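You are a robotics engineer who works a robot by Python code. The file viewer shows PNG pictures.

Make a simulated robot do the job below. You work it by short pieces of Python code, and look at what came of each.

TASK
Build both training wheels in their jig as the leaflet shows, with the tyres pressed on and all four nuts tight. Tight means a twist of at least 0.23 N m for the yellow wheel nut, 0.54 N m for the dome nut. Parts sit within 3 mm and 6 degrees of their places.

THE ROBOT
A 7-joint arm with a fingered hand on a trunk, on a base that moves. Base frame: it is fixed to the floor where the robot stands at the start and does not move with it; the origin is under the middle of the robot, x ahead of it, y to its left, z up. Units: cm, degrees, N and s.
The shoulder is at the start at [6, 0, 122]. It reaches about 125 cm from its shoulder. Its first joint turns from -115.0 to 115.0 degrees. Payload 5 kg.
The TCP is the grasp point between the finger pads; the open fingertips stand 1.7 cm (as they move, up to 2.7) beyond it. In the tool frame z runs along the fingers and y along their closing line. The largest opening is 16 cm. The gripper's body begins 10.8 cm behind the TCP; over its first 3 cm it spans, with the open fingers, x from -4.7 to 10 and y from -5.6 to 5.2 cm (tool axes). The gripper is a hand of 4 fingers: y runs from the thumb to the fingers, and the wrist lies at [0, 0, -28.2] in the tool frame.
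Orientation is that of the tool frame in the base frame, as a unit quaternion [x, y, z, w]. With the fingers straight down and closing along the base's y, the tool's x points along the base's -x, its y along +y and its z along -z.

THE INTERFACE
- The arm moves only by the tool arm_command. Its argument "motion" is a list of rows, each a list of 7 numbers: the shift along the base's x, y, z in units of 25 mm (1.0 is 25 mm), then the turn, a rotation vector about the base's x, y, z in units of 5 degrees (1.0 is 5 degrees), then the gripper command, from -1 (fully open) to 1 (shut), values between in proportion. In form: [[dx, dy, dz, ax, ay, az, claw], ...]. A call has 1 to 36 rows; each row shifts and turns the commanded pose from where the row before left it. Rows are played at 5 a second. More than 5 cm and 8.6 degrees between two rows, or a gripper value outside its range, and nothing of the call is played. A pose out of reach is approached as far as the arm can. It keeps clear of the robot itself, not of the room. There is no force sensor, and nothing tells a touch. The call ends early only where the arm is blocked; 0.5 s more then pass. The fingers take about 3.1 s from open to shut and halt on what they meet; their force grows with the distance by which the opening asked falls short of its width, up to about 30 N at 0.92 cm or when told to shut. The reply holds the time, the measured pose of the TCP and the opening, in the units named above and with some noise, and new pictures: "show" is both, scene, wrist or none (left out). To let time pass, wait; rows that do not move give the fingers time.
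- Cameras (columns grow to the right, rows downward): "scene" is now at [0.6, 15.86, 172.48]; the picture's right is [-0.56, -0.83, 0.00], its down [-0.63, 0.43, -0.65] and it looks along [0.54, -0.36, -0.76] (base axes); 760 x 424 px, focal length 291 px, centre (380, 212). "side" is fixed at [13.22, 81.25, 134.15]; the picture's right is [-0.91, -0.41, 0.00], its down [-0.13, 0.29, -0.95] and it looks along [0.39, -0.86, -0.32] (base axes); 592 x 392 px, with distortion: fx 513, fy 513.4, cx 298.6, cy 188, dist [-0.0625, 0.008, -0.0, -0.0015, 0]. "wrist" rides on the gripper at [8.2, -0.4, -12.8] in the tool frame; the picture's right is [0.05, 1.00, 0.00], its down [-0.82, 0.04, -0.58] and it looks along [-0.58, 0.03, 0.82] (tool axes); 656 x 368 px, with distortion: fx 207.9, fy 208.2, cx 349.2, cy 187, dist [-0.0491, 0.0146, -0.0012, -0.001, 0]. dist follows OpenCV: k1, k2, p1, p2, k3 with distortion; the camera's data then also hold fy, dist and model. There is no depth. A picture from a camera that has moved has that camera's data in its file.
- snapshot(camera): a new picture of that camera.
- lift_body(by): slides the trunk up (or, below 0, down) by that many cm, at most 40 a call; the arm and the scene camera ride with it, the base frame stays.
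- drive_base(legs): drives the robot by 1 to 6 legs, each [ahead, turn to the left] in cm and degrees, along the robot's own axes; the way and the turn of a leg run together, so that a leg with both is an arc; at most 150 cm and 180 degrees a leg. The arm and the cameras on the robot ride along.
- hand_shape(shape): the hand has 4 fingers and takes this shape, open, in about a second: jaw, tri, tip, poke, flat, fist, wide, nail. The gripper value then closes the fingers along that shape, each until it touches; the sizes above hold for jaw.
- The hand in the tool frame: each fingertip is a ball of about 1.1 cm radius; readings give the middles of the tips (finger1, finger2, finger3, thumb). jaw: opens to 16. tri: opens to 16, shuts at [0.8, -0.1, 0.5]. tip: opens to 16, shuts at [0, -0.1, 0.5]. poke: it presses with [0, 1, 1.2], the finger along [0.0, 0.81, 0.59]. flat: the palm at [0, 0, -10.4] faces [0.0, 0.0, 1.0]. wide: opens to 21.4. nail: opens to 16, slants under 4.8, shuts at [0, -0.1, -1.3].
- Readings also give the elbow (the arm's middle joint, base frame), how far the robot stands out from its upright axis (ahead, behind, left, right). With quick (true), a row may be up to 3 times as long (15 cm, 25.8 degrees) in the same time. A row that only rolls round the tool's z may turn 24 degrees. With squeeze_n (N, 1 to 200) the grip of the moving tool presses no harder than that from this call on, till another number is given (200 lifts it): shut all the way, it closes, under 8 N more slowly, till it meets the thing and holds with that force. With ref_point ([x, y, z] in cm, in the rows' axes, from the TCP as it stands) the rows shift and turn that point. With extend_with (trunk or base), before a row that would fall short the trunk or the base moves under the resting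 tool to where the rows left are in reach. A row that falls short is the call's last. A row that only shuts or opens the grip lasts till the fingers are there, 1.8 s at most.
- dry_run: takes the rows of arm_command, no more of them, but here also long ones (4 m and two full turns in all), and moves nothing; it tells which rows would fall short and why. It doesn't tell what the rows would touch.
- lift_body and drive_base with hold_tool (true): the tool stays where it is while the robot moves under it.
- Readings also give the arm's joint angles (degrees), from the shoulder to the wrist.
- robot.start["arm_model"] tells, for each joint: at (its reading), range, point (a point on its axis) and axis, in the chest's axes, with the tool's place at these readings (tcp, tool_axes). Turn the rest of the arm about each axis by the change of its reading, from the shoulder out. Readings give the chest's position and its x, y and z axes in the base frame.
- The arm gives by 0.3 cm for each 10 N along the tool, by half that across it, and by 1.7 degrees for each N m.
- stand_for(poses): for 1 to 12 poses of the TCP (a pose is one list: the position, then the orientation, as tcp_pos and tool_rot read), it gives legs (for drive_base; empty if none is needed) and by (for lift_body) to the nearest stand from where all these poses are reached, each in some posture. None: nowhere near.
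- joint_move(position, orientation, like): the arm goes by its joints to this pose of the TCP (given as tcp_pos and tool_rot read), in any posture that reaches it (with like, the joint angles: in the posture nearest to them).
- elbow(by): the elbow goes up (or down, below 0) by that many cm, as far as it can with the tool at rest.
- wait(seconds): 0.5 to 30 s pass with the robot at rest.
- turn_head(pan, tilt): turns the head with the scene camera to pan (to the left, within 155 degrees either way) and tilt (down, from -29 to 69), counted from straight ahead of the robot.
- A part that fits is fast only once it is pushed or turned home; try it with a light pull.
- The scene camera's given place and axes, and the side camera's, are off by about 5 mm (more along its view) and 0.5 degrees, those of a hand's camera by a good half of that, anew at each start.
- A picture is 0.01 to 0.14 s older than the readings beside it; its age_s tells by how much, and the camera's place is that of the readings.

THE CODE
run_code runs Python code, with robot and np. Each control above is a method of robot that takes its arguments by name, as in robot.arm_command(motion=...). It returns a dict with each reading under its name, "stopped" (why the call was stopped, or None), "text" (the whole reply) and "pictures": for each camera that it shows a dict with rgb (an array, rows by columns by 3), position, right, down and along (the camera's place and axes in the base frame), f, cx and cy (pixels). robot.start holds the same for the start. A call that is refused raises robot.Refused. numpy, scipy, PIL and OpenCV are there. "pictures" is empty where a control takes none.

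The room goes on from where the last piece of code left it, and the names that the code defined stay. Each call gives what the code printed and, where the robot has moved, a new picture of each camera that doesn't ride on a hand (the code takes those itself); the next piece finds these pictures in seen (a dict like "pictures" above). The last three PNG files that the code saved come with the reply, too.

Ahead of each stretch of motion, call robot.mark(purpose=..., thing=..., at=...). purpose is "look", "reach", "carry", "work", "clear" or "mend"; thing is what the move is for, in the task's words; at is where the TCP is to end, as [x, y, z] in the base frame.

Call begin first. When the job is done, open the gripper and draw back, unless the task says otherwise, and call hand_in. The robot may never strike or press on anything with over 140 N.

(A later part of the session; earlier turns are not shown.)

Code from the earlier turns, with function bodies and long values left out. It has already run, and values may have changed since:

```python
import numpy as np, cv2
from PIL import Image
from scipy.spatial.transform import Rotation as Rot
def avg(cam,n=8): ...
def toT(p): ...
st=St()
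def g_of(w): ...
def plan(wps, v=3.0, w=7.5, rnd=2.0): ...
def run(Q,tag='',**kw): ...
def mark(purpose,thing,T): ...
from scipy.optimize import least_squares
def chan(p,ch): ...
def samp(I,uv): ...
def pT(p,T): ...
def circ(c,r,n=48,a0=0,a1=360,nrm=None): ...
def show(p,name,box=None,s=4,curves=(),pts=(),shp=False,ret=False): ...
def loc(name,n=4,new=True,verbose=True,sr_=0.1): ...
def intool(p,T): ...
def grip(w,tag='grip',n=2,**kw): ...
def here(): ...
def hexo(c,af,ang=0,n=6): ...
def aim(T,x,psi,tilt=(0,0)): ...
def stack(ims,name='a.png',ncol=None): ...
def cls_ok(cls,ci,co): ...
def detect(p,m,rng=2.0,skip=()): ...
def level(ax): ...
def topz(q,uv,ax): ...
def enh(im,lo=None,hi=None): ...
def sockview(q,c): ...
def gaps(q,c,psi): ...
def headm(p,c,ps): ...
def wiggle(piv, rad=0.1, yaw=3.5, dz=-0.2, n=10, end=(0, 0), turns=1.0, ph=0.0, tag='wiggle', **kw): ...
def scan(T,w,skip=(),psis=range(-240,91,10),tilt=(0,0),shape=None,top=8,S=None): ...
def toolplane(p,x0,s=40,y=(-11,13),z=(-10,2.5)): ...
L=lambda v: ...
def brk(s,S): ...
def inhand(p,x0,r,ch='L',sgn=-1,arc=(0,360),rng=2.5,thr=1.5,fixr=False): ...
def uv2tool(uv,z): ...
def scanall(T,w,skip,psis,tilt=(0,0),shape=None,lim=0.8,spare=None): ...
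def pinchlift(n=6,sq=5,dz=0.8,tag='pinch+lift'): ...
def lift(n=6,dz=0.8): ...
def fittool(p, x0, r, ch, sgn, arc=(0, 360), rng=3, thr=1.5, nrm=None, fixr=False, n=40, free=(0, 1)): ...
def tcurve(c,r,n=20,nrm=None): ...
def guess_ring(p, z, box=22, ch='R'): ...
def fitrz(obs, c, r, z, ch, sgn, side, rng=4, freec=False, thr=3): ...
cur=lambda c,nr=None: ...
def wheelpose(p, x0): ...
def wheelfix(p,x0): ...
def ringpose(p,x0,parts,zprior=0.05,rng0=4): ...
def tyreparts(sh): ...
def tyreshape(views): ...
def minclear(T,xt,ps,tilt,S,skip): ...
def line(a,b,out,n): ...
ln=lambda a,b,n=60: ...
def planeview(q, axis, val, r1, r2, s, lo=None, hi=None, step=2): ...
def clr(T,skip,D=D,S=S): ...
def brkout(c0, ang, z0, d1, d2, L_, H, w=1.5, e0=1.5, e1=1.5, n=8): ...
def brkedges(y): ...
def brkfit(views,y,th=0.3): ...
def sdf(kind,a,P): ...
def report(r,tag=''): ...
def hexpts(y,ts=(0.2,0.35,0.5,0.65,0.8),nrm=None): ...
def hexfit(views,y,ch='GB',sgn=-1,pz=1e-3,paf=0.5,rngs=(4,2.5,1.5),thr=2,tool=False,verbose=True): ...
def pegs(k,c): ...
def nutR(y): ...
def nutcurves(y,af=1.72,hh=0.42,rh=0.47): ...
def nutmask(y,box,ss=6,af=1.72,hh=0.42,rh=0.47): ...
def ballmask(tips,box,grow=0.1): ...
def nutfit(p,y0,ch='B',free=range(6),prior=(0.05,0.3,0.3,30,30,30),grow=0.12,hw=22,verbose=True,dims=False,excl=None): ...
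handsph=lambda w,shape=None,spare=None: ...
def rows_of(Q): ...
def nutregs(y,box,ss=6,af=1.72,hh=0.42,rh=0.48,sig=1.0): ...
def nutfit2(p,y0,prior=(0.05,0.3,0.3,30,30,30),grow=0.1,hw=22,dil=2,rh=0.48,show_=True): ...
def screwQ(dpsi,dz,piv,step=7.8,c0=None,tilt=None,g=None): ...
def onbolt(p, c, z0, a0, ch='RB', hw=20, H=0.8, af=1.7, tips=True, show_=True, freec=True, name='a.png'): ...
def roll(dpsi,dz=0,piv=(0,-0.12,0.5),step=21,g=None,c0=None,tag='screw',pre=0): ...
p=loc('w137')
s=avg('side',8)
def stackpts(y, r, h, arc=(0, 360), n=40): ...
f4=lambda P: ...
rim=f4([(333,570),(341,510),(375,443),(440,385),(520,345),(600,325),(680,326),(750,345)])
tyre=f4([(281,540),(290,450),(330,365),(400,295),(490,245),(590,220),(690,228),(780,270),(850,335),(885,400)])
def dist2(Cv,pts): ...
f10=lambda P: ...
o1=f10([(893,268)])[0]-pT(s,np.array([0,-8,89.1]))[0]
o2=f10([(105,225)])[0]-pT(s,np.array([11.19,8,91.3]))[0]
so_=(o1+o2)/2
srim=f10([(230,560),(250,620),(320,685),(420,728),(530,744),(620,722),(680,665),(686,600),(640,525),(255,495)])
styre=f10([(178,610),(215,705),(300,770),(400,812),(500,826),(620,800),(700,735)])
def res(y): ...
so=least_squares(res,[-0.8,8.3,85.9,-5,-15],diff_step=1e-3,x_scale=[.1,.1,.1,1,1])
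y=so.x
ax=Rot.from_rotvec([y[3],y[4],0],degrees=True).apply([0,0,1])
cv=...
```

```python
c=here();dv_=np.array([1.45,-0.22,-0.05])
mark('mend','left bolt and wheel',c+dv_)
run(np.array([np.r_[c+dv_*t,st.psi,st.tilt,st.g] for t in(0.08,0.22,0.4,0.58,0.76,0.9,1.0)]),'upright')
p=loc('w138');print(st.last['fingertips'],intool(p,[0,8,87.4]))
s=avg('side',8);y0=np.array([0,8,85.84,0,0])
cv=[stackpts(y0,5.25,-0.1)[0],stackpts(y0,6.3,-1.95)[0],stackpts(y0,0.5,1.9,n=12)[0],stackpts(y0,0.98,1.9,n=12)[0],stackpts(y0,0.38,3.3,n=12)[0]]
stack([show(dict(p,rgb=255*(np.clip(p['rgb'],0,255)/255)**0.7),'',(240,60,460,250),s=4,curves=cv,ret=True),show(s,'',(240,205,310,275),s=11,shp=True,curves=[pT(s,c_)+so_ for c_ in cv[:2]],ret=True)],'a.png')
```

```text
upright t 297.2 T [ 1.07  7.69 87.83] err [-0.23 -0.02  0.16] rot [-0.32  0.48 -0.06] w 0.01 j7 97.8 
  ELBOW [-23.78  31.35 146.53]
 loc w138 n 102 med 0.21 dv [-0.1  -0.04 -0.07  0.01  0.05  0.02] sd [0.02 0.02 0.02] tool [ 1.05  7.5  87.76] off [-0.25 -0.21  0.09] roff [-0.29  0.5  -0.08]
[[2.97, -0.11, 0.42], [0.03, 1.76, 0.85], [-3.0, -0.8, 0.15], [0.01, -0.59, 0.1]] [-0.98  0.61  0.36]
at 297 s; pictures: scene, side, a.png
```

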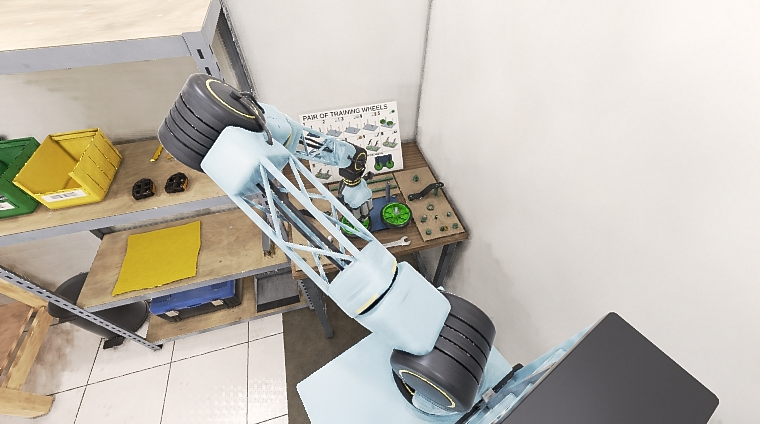

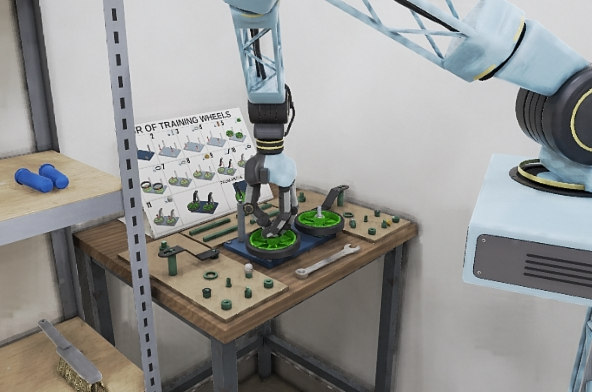

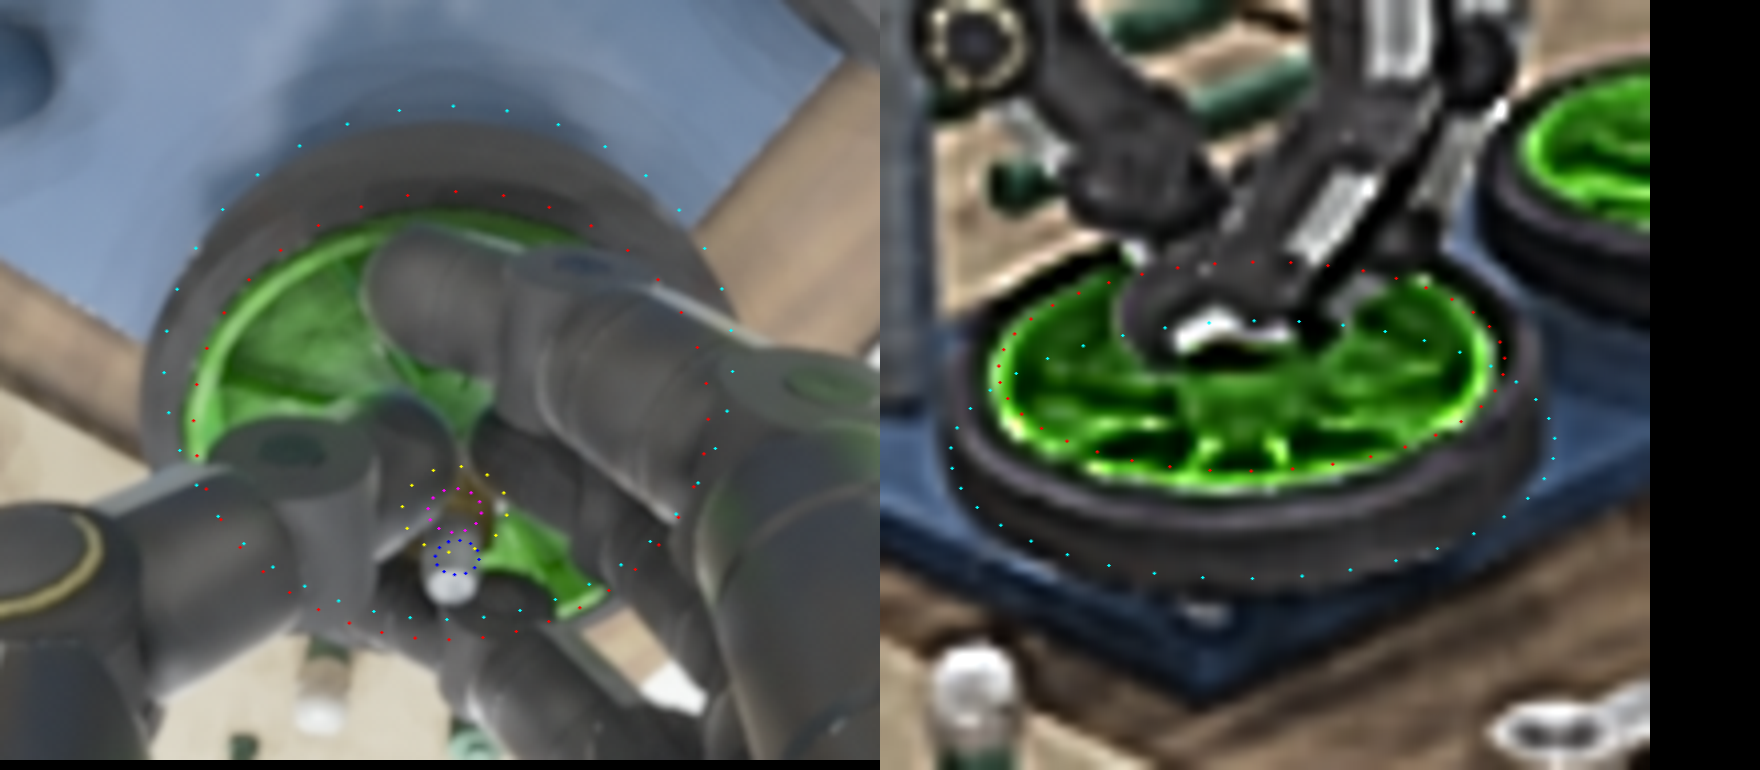

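```python
def leanfit(p,s,y,show_=True):
    y=np.array(y,float)
    def det(q,y,r,h,ch,rng,off,thr,sgn=1):
        P,E=stackpts(y,r,h,n=72);a=pT(q,P)+off;t=np.roll(a,-1,0)-np.roll(a,1,0);t/=np.linalg.norm(t,axis=1,keepdims=True);nn=np.stack([-t[:,1],t[:,0]],-1);nn*=np.sign(((a-a.mean(0))*nn).sum(1))[:,None]
        ss=np.arange(-rng,rng+.01,.1);pr=samp(chan(q,ch),a[:,None]+ss[None,:,None]*nn[:,None]);d=-sgn*np.gradient(pr,ss,axis=1);k=d.argmax(1)
        return a+ss[k][:,None]*nn,nn,(k>0)&(k<len(ss)-1)&(d.max(1)>thr)
    for rng in(7,4,2):
        D=[(q,off,w)+det(q,y,5.25,-0.1,'GB',rng*k,off,thr) for q,off,k,thr,w in((p,np.zeros(2),1,4,0.6),(s,so_,0.5,10,1.5)) if q is not None]
        f=lambda z:np.concatenate([w*((pT(q,stackpts(z,5.25,-0.1,n=72)[0])+off-m)*nn).sum(1)[ok] for q,off,w,m,nn,ok in D])
        so=least_squares(f,y,loss='cauchy',f_scale=.5,x_scale=[.1,.1,.1,1,1]);y=so.x
    ax=Rot.from_rotvec([y[3],y[4],0],degrees=True).apply([0,0,1]);print('  rim',y.round(2),'lean %.1f'%np.degrees(np.arccos(ax[2])),'n',[ok.sum() for *_,ok in D],(abs(so.fun)<.6).sum(),'head',(y[:3]-ax*3.35).round(2),'nut',(y[:3]+ax*1.5).round(2))
    if show_:
        cv=[stackpts(y,5.25,-0.1)[0],stackpts(y,6.3,-1.95)[0],stackpts(y,0.5,1.9,n=12)[0],stackpts(y,0.98,1.9,n=12)[0],stackpts(y,0.38,3.3,n=12)[0]];uv=pT(s,y[:3])[0]+so_
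        stack([show(dict(p,rgb=255*(np.clip(p['rgb'],0,255)/255)**0.7),'',(240,60,460,250),s=4,curves=cv,ret=True),show(s,'',(uv[0]-35,uv[1]-35,uv[0]+35,uv[1]+35),s=11,shp=True,curves=[pT(s,c_)+so_ for c_ in cv[:2]],ret=True)],'a.png')
    return y,ax
yr,_=leanfit(None,s,[0,-8,85.84,0,0],False)
y,ax=leanfit(p,s,[-0.1,8.3,85.9,-4,-3])
```

```text
rim [-0.43 -7.55 86.08  0.03 -0.98] lean 1.0 n [np.int64(70)] 70 head [-0.37 -7.55 82.73] nut [-0.46 -7.55 87.58]
  rim [ 0.03  8.23 85.89 -4.89 -2.87] lean 5.7 n [np.int64(21), np.int64(57)] 69 head [ 0.2   7.94 82.56] nut [-0.04  8.36 87.38]
at 297 s; pictures: a.png
```

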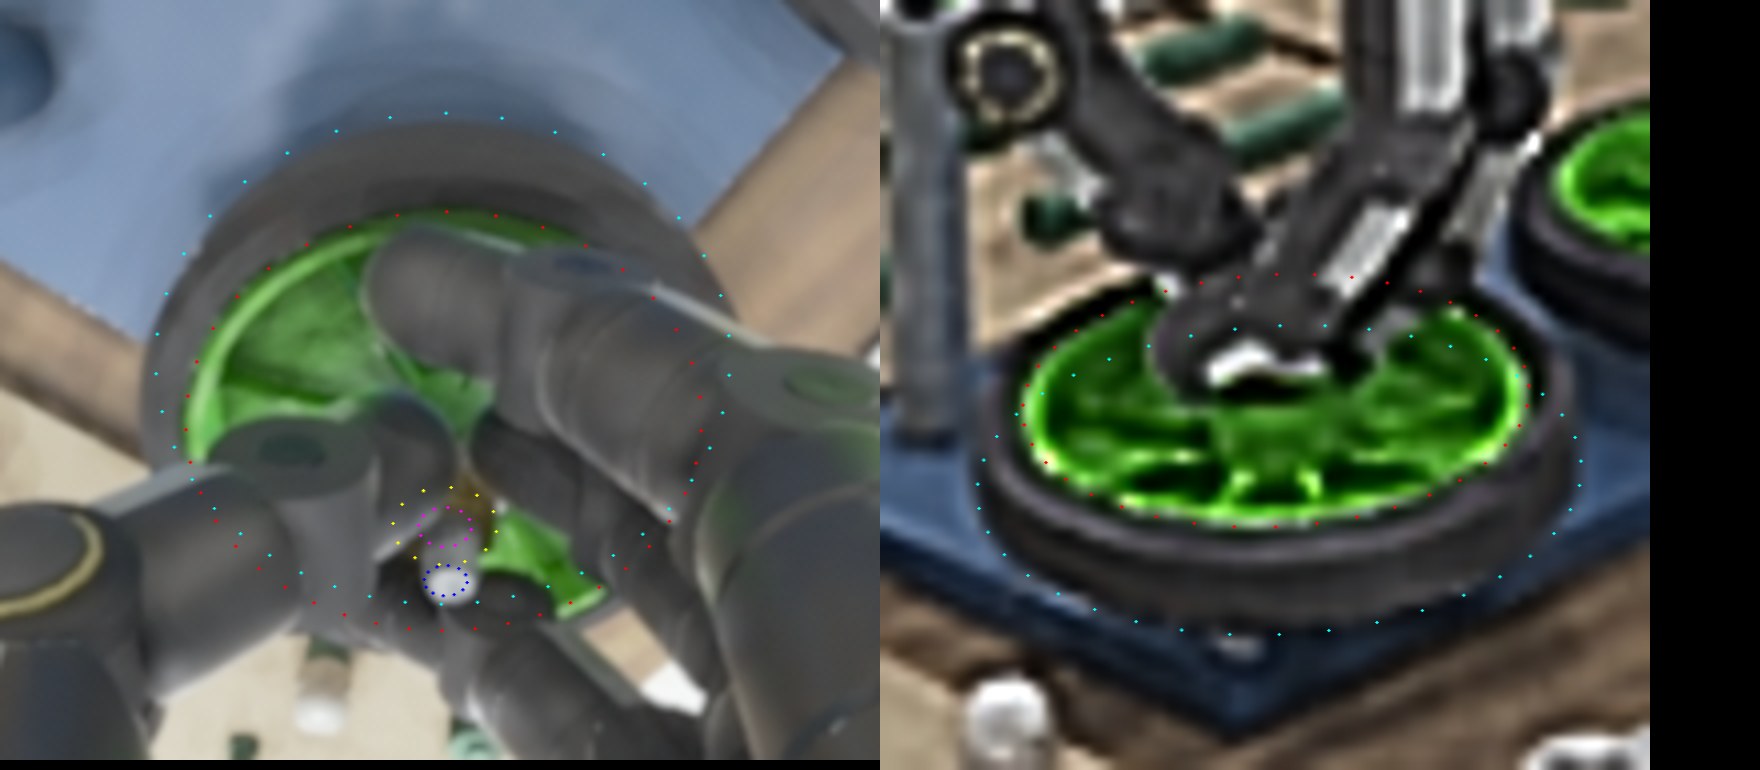

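```python
c=here();dv_=np.array([0.1,-0.36,0.05])
run(np.array([np.r_[c+dv_*t,st.psi,st.tilt,st.g] for t in(0.3,0.7,1.0)]),'upright')
r=grip(5.0,n=3)
p=loc('w139');s=avg('side',8);y,ax=leanfit(p,s,[0,8,85.84,0,0])
yb,_=onbolt(p,(y+0)[:2]+ax[:2]*2,87.5,0,name='b.png')
```

```text
upright t 298.2 T [ 1.38  7.19 87.62] err [-0.02 -0.16 -0.1 ] rot [-0.32  0.11 -0.06] w 0.01 j7 97.2 
  ELBOW [-23.62  31.39 146.64]
grip t 299.6 T [ 1.39  7.39 87.66] err [-0.01  0.03 -0.06] rot [-0.15 -0.07  0.01] w 5.09 j7 96.9 
  ELBOW [-23.8   31.15 146.63]
  tips [0.05, 3.63, 0.58] [-0.11, -3.79, 0.4]
 loc w139 n 115 med 0.17 dv [-0.03 -0.12  0.    0.01  0.03 -0.02] sd [0.02 0.02 0.02] tool [ 1.34  7.19 87.7 ] off [-0.06 -0.16 -0.02] roff [-0.15 -0.07  0.19]
  rim [-0.05  8.   85.93 -0.71 -0.23] lean 0.7 n [np.int64(41), np.int64(63)] 89 head [-0.04  7.96 82.58] nut [-0.05  8.02 87.43]
  nut top 87.72 ang 11.3 shift 0.03 cost 209
at 300 s; pictures: scene, side, a.png, b.png
```

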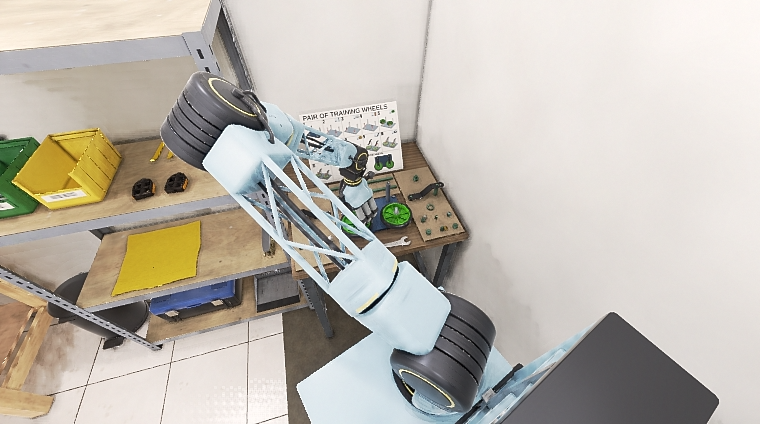

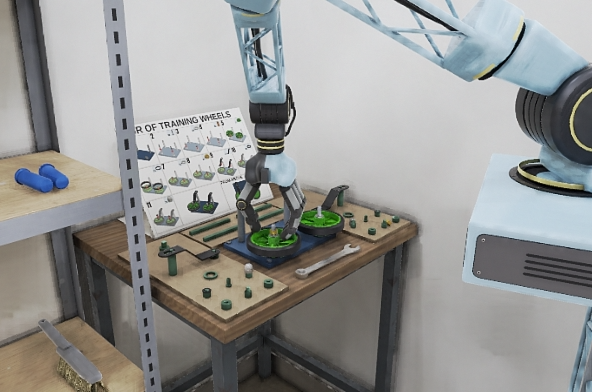

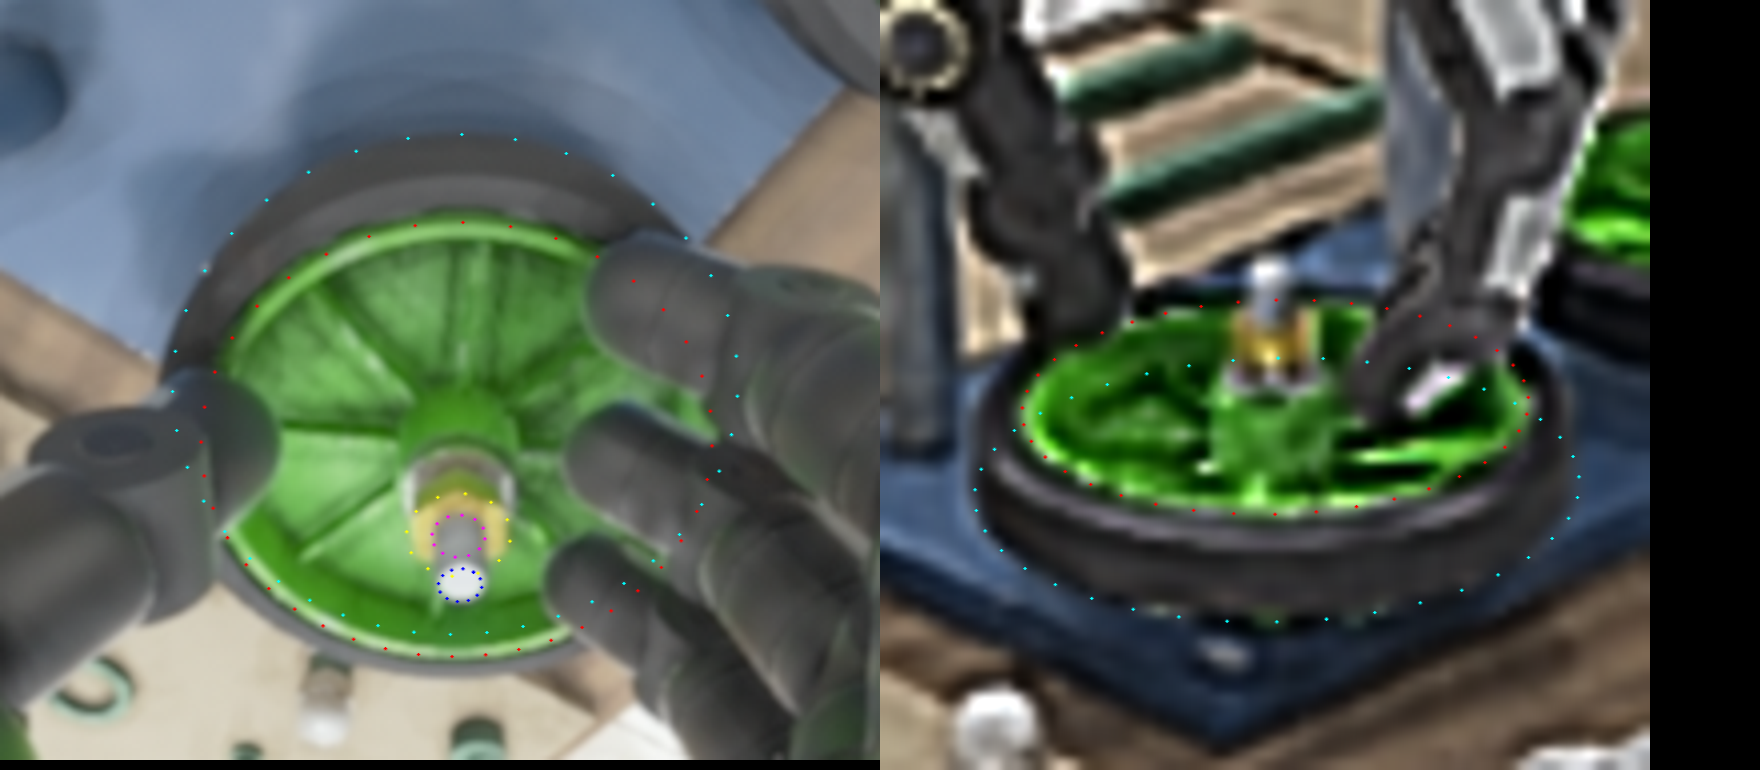

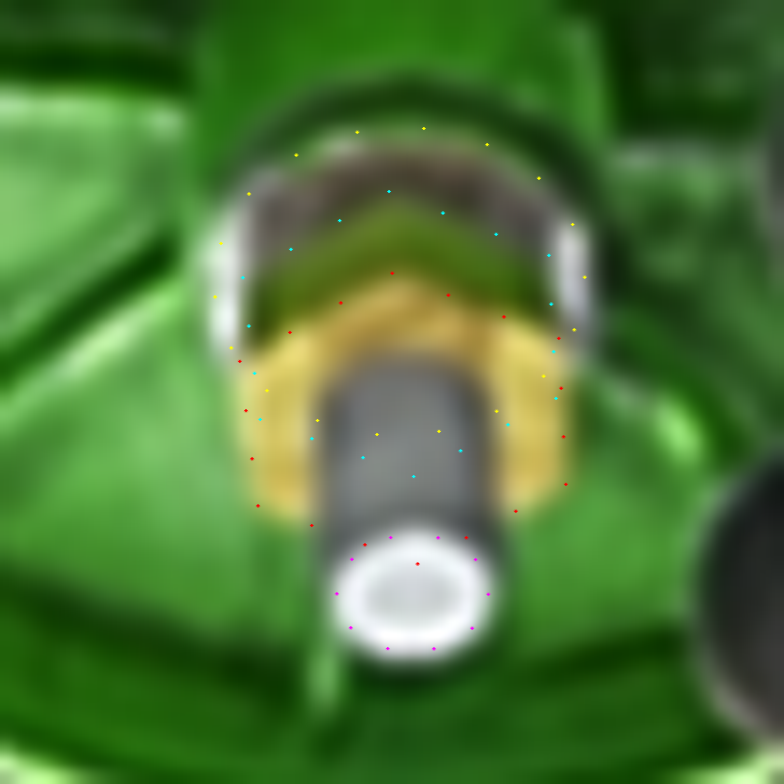

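```python
def onbolt(p,c,z0,a0=None,hw=22,H=0.8,af=1.70,show_=True,name='a.png',zw=86.4,verbose=True):
    # nut on its bolt: top height, corner angle (table frame), the axis' place (u,v)
    uv=pT(p,np.array([c[0],c[1],z0]))[0].round().astype(int);box=np.array([uv[0]-hw,uv[1]-hw,uv[0]+hw,uv[1]+hw]);I=np.asarray(p['rgb'],np.float32)[box[1]:box[3],box[0]:box[2]];ss=6
    def regs(y):
        C=np.array([y[2],y[3],0]);f=lambda P:np.round((((pT(p,P+C)-box[:2])+.5)*ss-.5)*16).astype(np.int32)
        def fill(P):
            a=np.zeros((2*hw*ss,)*2,np.uint8);cv2.fillConvexPoly(a,cv2.convexHull(f(P)),255,cv2.LINE_AA,4);return a.astype(np.float32)/255
        tip=fill(circ([0,0,89.15],.40,20)[0]);bolt=np.maximum(tip,fill(np.vstack([circ([0,0,y[0]],.48,20)[0],circ([0,0,89.0],.48,20)[0]])));tp=fill(hexo([0,0,y[0]],af,y[1],1))
        sil=fill(np.vstack([hexo([0,0,y[0]-d],af,y[1],1) for d in(0,H)]));wa=fill(circ([0,0,zw],1.07,24)[0])
        M=[tp*(1-bolt),(sil-tp).clip(0)*(1-bolt),bolt-tip,tip,wa*(1-sil)*(1-bolt),(1-wa)*(1-sil)*(1-bolt)]
        return np.stack([cv2.resize(cv2.GaussianBlur(m,(0,0),1.0*ss),(2*hw,2*hw),interpolation=cv2.INTER_AREA) for m in M],-1)
    Lm=I.mean(2,keepdims=True)+25;J=np.concatenate([100*(I[...,0:1]-I[...,2:3])/Lm,100*(I[...,1:2]-I[...,0:1])/Lm,0.25*Lm],-1)
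    M=regs([z0,0,c[0],c[1]]);ok=cv2.dilate((M[...,:5].sum(-1)>0.4).astype(np.uint8),np.ones((7,7)))>0
    tp_=p['read']['fingertips']
    if tp_[1][1]-tp_[3][1]<5: ok&=~ballmask(tp_,box,0.1)
    def f(y):
        A=regs(y)[ok];co=np.linalg.lstsq(A,J[ok],rcond=None)[0];return np.r_[((A@co-J[ok])/10).ravel(),(y[2:]-np.array(c[:2]))/0.1]
    sc=np.array([.03,1.5,.02,.02])
    a1=a0 if a0 is not None else min(np.arange(0,60,10),key=lambda a:(f(np.array([z0,a,c[0],c[1]]))**2).sum())
    so=least_squares(f,[z0,a1,c[0],c[1]],lambda z:np.stack([(f(z+d)-f(z-d))/(2*d.sum()) for d in np.diag(sc)],1),x_scale=sc,loss='soft_l1');y=so.x
    if verbose: print('  nut top %.2f ang %.1f axis'%(y[0],y[1]%60),y[2:],'in tool',intool(p,[y[2],y[3],y[0]-0.4]),'cost %.0f'%so.cost)
    C=np.array([y[2],y[3],0])
    im=show(p,'',tuple(box+[-4,-4,4,4]),s=10,shp=True,ret=True,curves=[hexo(C+[0,0,y[0]],af,y[1],3),hexo(C+[0,0,y[0]-H],af,y[1],3),circ(C+[0,0,89.15],.40,10)[0],circ(C+[0,0,zw],1.07,18)[0]])
    if show_: Image.fromarray(im).save(name)
    return y,im
stack([onbolt(L(n),(0,8),87.75,show_=False)[1] for n in('w135','w136','w139')],'a.png')
```

```text
nut top 87.78 ang 1.0 axis [-0.01  8.01] in tool [ 0.03 -0.29  2.34] cost 370
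  nut top 87.82 ang 7.6 axis [-0.03  8.07] in tool [ 0.01 -0.14  0.4 ] cost 427
  nut top 87.70 ang 10.8 axis [-0.1   8.04] in tool [-1.49  0.74  0.39] cost 630
at 300 s; pictures: a.png
```

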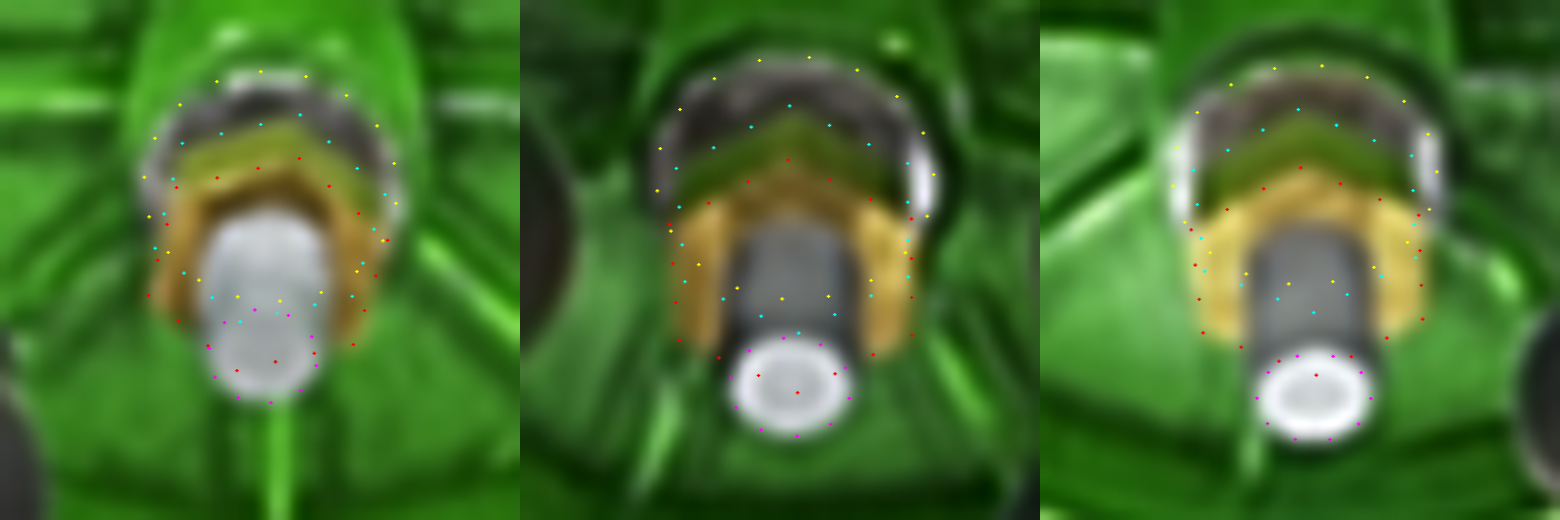

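```python
pv=np.array([0,-0.05,0.5]);st.off=np.array([0.0,-0.03,-0.08])
tg=aim([-0.03,8.03,87.5],pv,st.psi);mark('reach','left yellow nut',tg)
Q1=plan([(tg+[0,0,0.1],None,3.6)],v=0.8)
run(Q1,'centre');run(roll(70-st.psi,-0.1,pv,step=22),'back')
p=loc('w140');print(st.last['joint angles'])
yb,_=onbolt(p,(0,8),87.7)
```

```text
centre t 300.7 T [-0.18  8.12 88.05] err [-0.11  0.08 -0.13] rot [-0.15 -0.07  0.01] w 3.89 j7 96.5 
  ELBOW [-24.94  31.66 147.62]
back t 304.4 T [-0.08  8.11 87.97] err [-0.01  0.03 -0.11] rot [-0.24  0.08  0.11] w 3.58 j7 -138.7 
 loc w140 n 76 med 0.09 dv [-0.08  0.07  0.05  0.    0.03  0.05] sd [0.02 0.04 0.03] tool [-0.1   8.05 87.93] off [-0.03 -0.03 -0.15] roff [-0.27  0.17  0.12]
[23.6, 41.6, 11.4, 116.2, -19.4, 24.1, -138.7]
  nut top 87.71 ang 13.2 axis [-0.04  8.05] in tool [-0.03 -0.06  0.63] cost 530
at 304 s; pictures: scene, side, a.png
```

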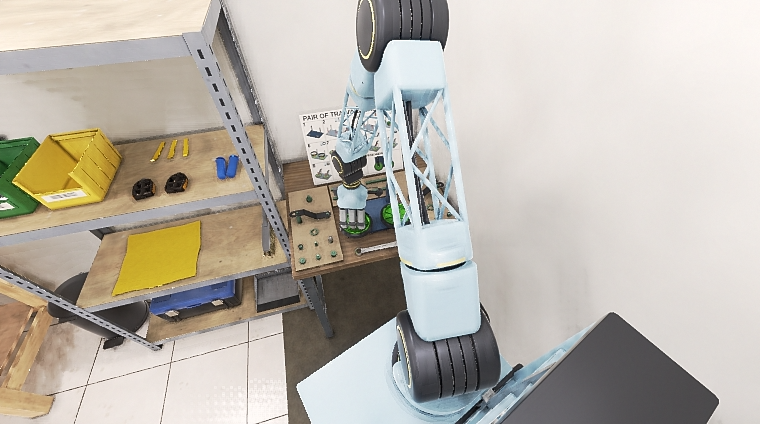

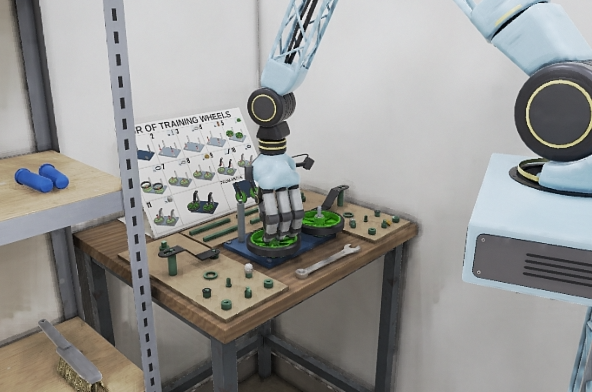

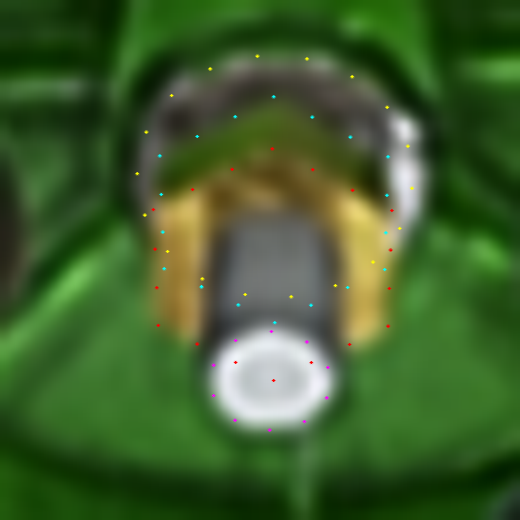

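```python
mark('work','left yellow nut',here())
r=grip(0.9,n=2,squeeze_n=20);print(r['fingertips'])
p0=loc('w141');y0,im0=onbolt(p0,(0,8),87.7,show_=False)
run(roll(-75,-0.03,pv,step=12),'screw');p=loc('w142');print(st.last['fingertips']);y1,im1=onbolt(p,(0,8),87.7,show_=False)
print('hand',(st.psi+60)%60)
stack([im0,im1],'a.png')
```

```text
grip t 306.1 T [-0.08  8.11 87.98] err [-0.01  0.03 -0.1 ] rot [-0.24  0.25 -0.04] w 1.02 j7 -138.7 
  tips [0.03, 2.1, 0.66] [0.08, -1.43, 0.35]
[[3.0, 0.89, 0.37], [0.03, 2.1, 0.66], [-3.0, 1.06, 0.39], [0.08, -1.43, 0.35]]
 loc w141 n 69 med 0.09 dv [-0.09  0.06  0.05  0.01  0.05  0.01] sd [0.02 0.04 0.03] tool [-0.1   8.03 87.97] off [-0.02 -0.05 -0.11] roff [-0.22  0.2  -0.09]
  nut top 87.71 ang 26.4 axis [-0.45  8.24] in tool [-0.09  0.4   0.66] cost 275
screw t 308.4 T [-0.04  8.08 88.01] err [-0.02 -0.03 -0.04] rot [ 0.35 -0.07  0.09] w 1.03 j7 -88.4 
 loc w142 n 178 med 0.18 dv [ 0.06 -0.08 -0.01  0.02  0.01 -0.  ] sd [0.02 0.02 0.01] tool [ 0.05  8.   87.96] off [ 0.07 -0.11 -0.09] roff [ 0.35 -0.01  0.16]
[[3.0, 1.42, 0.55], [-0.04, 1.86, 0.72], [-3.01, 1.38, 0.62], [0.04, -1.79, 0.38]]
  nut top 87.67 ang 57.7 axis [0.07 8.12] in tool [-0.01  0.12  0.69] cost 331
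hand 55.0
at 308 s; pictures: scene, side, a.png
```

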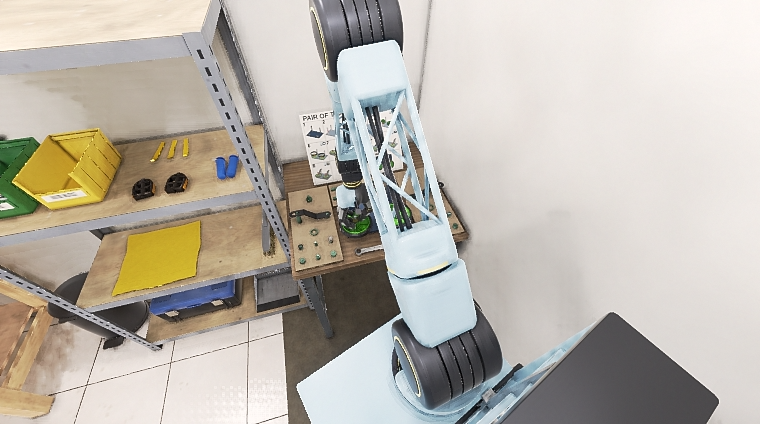

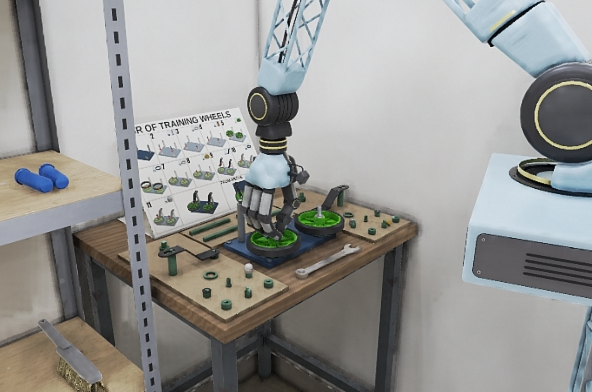

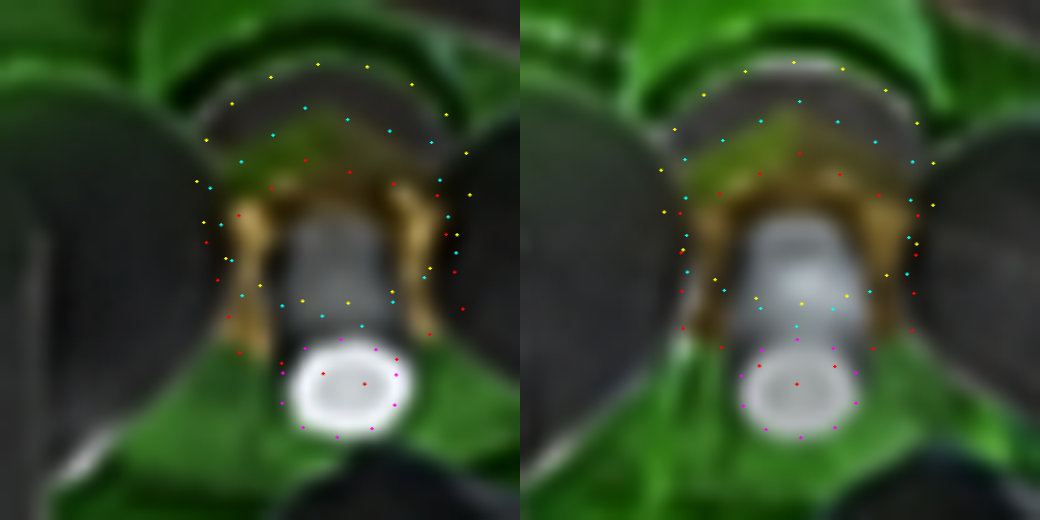

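```python
def chk(name,c=(0,8),z=87.6,a0=None):
    p=loc(name,verbose=False);t=st.last['fingertips'];print(name,'psi %.0f'%st.psi,'off',st.off,'f2',t[1],'th',t[3],'hand ang %.0f'%(st.psi%60))
    y,im=onbolt(p,c,z,a0,show_=False);return p,y,im
def gripok(y,p):
    x=intool(p,[y[2],y[3],y[0]-0.4]);da=(y[1]-st.psi+30)%60-30;return abs(x[0])<0.3 and abs(da)<16 and np.hypot(y[2],abs(y[3])-8)<0.6
ims=[]
for i,d in enumerate((-80,-80,-65)):
    run(roll(d,0.15*d/360,pv,step=12),'screw');p,y,im=chk('w143_%d'%i,a0=st.psi);ims.append(im)
    if not gripok(y,p): print('stop');break
stack(ims,'a.png')
```

```text
screw t 310.5 T [-0.13  8.19 87.98] err [-0.15  0.13 -0.04] rot [0.32 0.07 0.03] w 1.0 j7 -32.3 
w143_0 psi -85 off [ 0.02 -0.09 -0.07] f2 [-0.04, 1.86, 0.72] th [-0.04, -1.86, 0.45] hand ang 35
  nut top 87.62 ang 41.4 axis [0.1  7.96] in tool [-0.02  0.06  0.72] cost 351
screw t 312.4 T [ 0.13  7.98 87.98] err [ 0.15 -0.03 -0.  ] rot [ 0.18 -0.19 -0.15] w 1.0 j7 31.1 
  ELBOW [-23.79  25.45 151.98]
w143_1 psi -165 off [-0.02 -0.12 -0.05] f2 [-0.04, 1.86, 0.72] th [-0.04, -1.86, 0.45] hand ang 15
  nut top 87.61 ang 25.5 axis [-0.07  7.8 ] in tool [-0.06  0.08  0.72] cost 359
screw t 314.1 T [-0.14  8.06 87.85] err [-0.07  0.03 -0.11] rot [-0.06 -0.22 -0.29] w 1.01 j7 90.0 
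  ELBOW [-24.6   31.25 147.95]
w143_2 psi -230 off [-0.13 -0.1  -0.05] f2 [-0.04, 1.86, 0.72] th [-0.04, -1.86, 0.45] hand ang 10
  nut top 87.55 ang 14.7 axis [-0.29  7.94] in tool [-0.07  0.07  0.76] cost 316
at 314 s; pictures: scene, side, a.png
```

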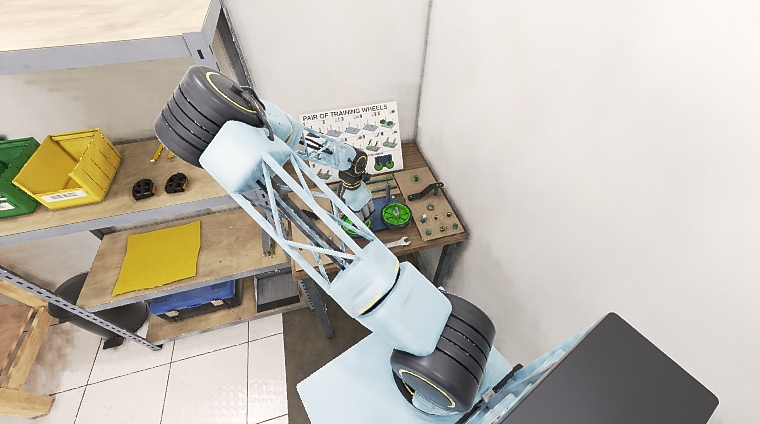

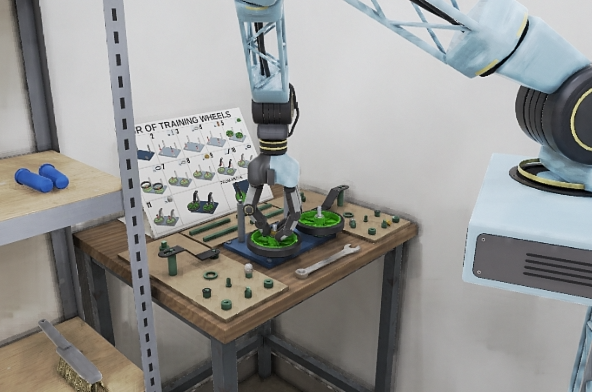

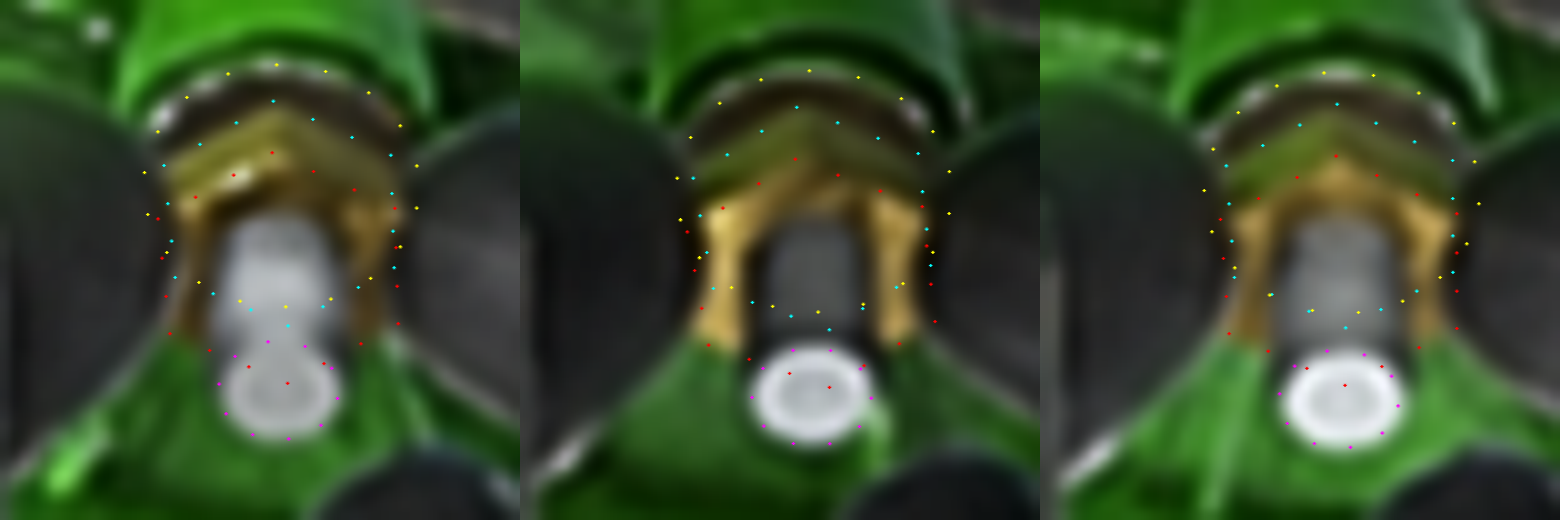

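```python
pv=np.array([-0.02,0.05,0.5]);NI=[144]
def nm():
    NI[0]+=1;return 'w%d'%NI[0]
def rewind(ps,zt,c=(0,8),off=(-0.02,-0.03,-0.12),w=3.3):
    q0=np.r_[here(),st.psi,st.tilt,g_of(w)];st.g=g_of(w)
    c0=np.array([c[0],c[1],zt-0.5])-off
    Q=roll(ps-st.psi,0,pv,step=22,c0=c0);return run(np.vstack([q0,Q]),'rewind')
def stroke(segs,z,c=(0,8),step=12,sq=20,dzk=0.15,w=0.9):
    ims=[]
    for i,d in enumerate(segs):
        g0=st.g;st.g=g_of(w);Q=roll(d,dzk*d/360,pv,step=step)
        if g0<st.g-0.02: Q=np.vstack([np.r_[here(),st.psi,st.tilt,st.g]]*2+[Q])
        run(Q,'screw',squeeze_n=sq);p,y,im=chk(nm(),c,z,a0=st.psi+3);ims.append(im)
        if not gripok(y,p): print('STOP');break
    return p,y,ims
mark('work','left yellow nut',here())
rewind(72,87.93,(-0.03,8.03));p,y,im=chk(nm(),z=87.55)
ims=[im]
if abs((y[1]-st.psi+30)%60-30)<9 and abs(intool(p,[y[2],y[3],87.3])[0])<0.15:
    p,y,i2=stroke((-150,-150),87.5,dzk=0.08);ims+=i2
stack(ims,'a.png')
```

```text
rewind t 318.9 T [ 0.05  7.99 87.98] err [ 0.02 -0.03 -0.07] rot [-0.24  0.08  0.78] w 3.17 j7 -140.7 
w145 psi 72 off [-0.07 -0.04  0.04] f2 [-0.05, 2.64, 0.53] th [-0.02, -2.92, 0.36] hand ang 12
  nut top 87.62 ang 17.6 axis [-0.04  8.05] in tool [-0.06  0.02  0.87] cost 530
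screw t 323.2 T [-0.14  8.05 88.01] err [-0.07 -0.02 -0.01] rot [ 0.06  0.1  -0.21] w 1.06 j7 -38.0 
w146 psi -78 off [ 0.11 -0.11 -0.01] f2 [0.03, 1.74, 0.7] th [-0.03, -1.76, 0.38] hand ang 42
  nut top 87.35 ang 43.9 axis [0.09 8.  ] in tool [0.03 0.05 1.06] cost 410
screw t 326.4 T [ 0.13  8.07 87.98] err [ 0.09 -0.01 -0.  ] rot [ 0.14  0.08 -0.23] w 1.02 j7 88.1 
  ELBOW [-24.6   31.14 147.6 ]
w147 psi -228 off [-0.06 -0.06  0.11] f2 [0.03, 1.74, 0.7] th [0.03, -1.84, 0.37] hand ang 12
  nut top 87.41 ang 20.8 axis [-0.08  8.02] in tool [-0.04  0.04  1.08] cost 289
at 326 s; pictures: scene, side, a.png
```

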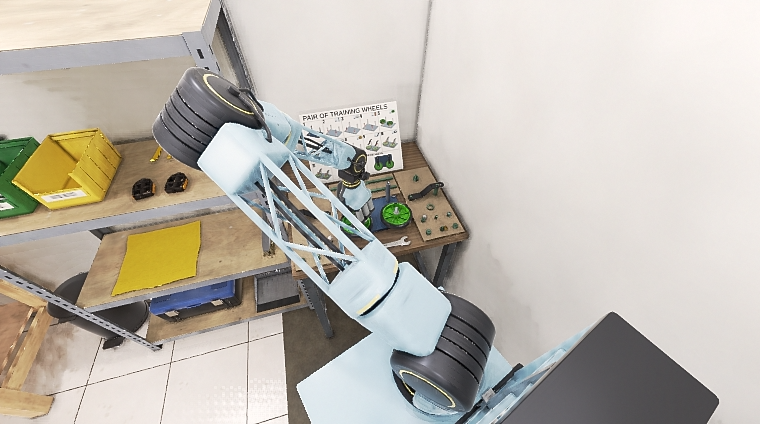

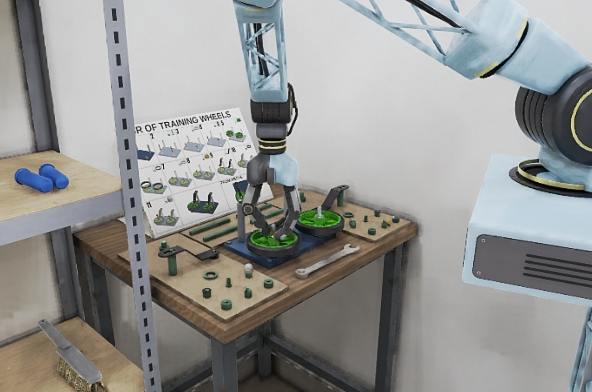

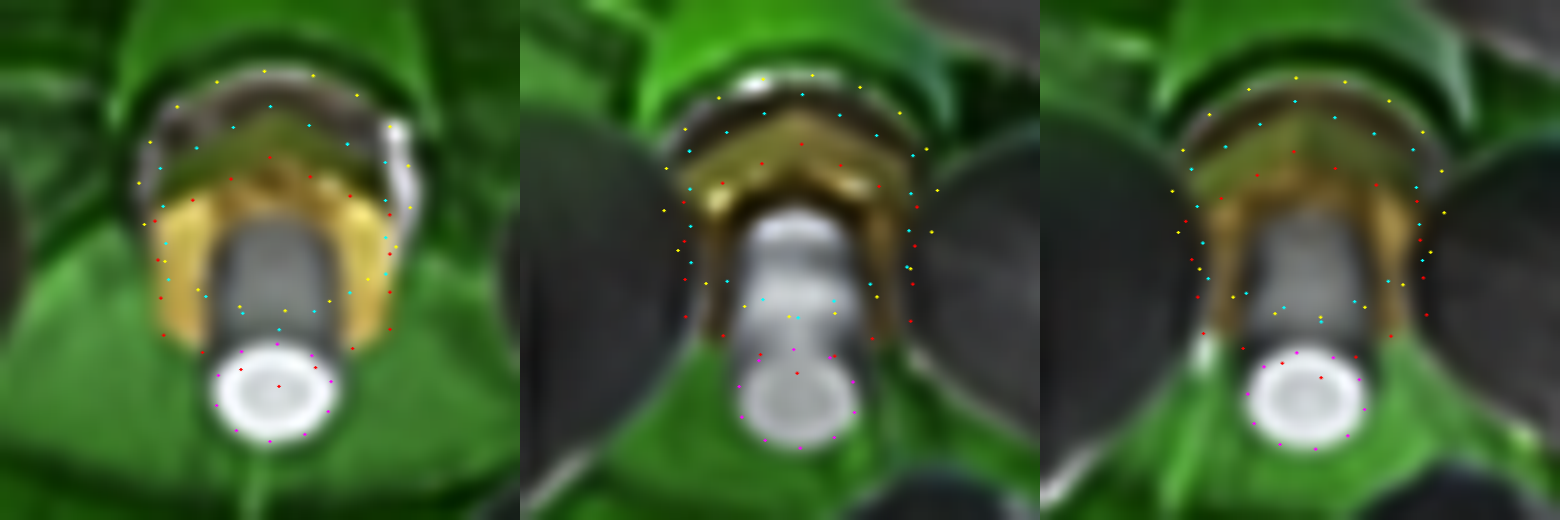

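```python
def chk(name,c=(0,8),z=87.6,a0=None):
    p=loc(name,verbose=False);t=st.last['fingertips'];e=np.degrees((p['R']*st.R.inv()).as_rotvec())[2]
    print(name,'psi %.0f'%st.psi,'tool z %.2f'%toT(p['P'])[2],'off',st.off,'roll err %.2f'%e,'f2',t[1],'th',t[3],'hand ang %.0f'%(st.psi%60))
    y,im=onbolt(p,c,z,a0,show_=False);return p,y,im
rewind(75,87.85,(-0.03,8.03),off=(-0.03,-0.03,-0.02));p,y,im=chk(nm(),z=87.45)
ims=[im]
if abs((y[1]-st.psi+30)%60-30)<9 and abs(intool(p,[y[2],y[3],87.3])[0])<0.15:
    p,y,i2=stroke((-120,-90,-90),87.35,dzk=0.0,sq=25);ims+=i2
stack(ims,'a.png',2)
```

```text
rewind t 331.1 T [-0.    8.19 87.98] err [-0.05  0.16  0.11] rot [-0.25  0.07  0.24] w 3.3 j7 -143.3 
w148 psi 75 tool z 87.99 off [-0.05 -0.02  0.12] roll err 0.20 f2 [-0.01, 2.66, 0.7] th [-0.05, -2.96, 0.5] hand ang 15
  nut top 87.48 ang 20.0 axis [-0.04  8.05] in tool [-0.03  0.04  0.9 ] cost 568
screw t 334.9 T [-0.08  8.07 88.02] err [-0.03  0.03  0.15] rot [ 0.33 -0.08 -0.08] w 1.07 j7 -61.7 
w149 psi -45 tool z 88.01 off [ 0.04 -0.05  0.14] roll err -0.02 f2 [-0.01, 1.81, 0.69] th [0.1, -1.75, 0.43] hand ang 15
  nut top 87.25 ang 25.6 axis [0.1  8.06] in tool [-0.03  0.12  1.16] cost 414
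screw t 337.1 T [-0.1   8.08 88.03] err [-0.08 -0.03  0.16] rot [ 0.22 -0.13 -0.13] w 0.95 j7 6.0 
  ELBOW [-23.49  22.81 153.35]
w150 psi -135 tool z 87.99 off [-0.09 -0.16  0.12] roll err -0.15 f2 [-0.01, 1.81, 0.69] th [0.03, -1.82, 0.46] hand ang 45
  nut top 87.35 ang 55.0 axis [-0.07  7.94] in tool [0.02 0.03 1.04] cost 427
screw t 339.6 T [ 0.07  8.08 88.15] err [0.02 0.   0.28] rot [-0.22  0.05 -0.24] w 1.08 j7 85.1 
  ELBOW [-24.94  31.15 147.75]
w151 psi -225 tool z 88.02 off [-0.11 -0.06  0.15] roll err -0.11 f2 [-0.01, 1.81, 0.69] th [0.03, -1.82, 0.46] hand ang 15
  nut top 87.29 ang 24.8 axis [-0.08  8.01] in tool [-0.    0.02  1.13] cost 291
at 340 s; pictures: scene, side, a.png
```

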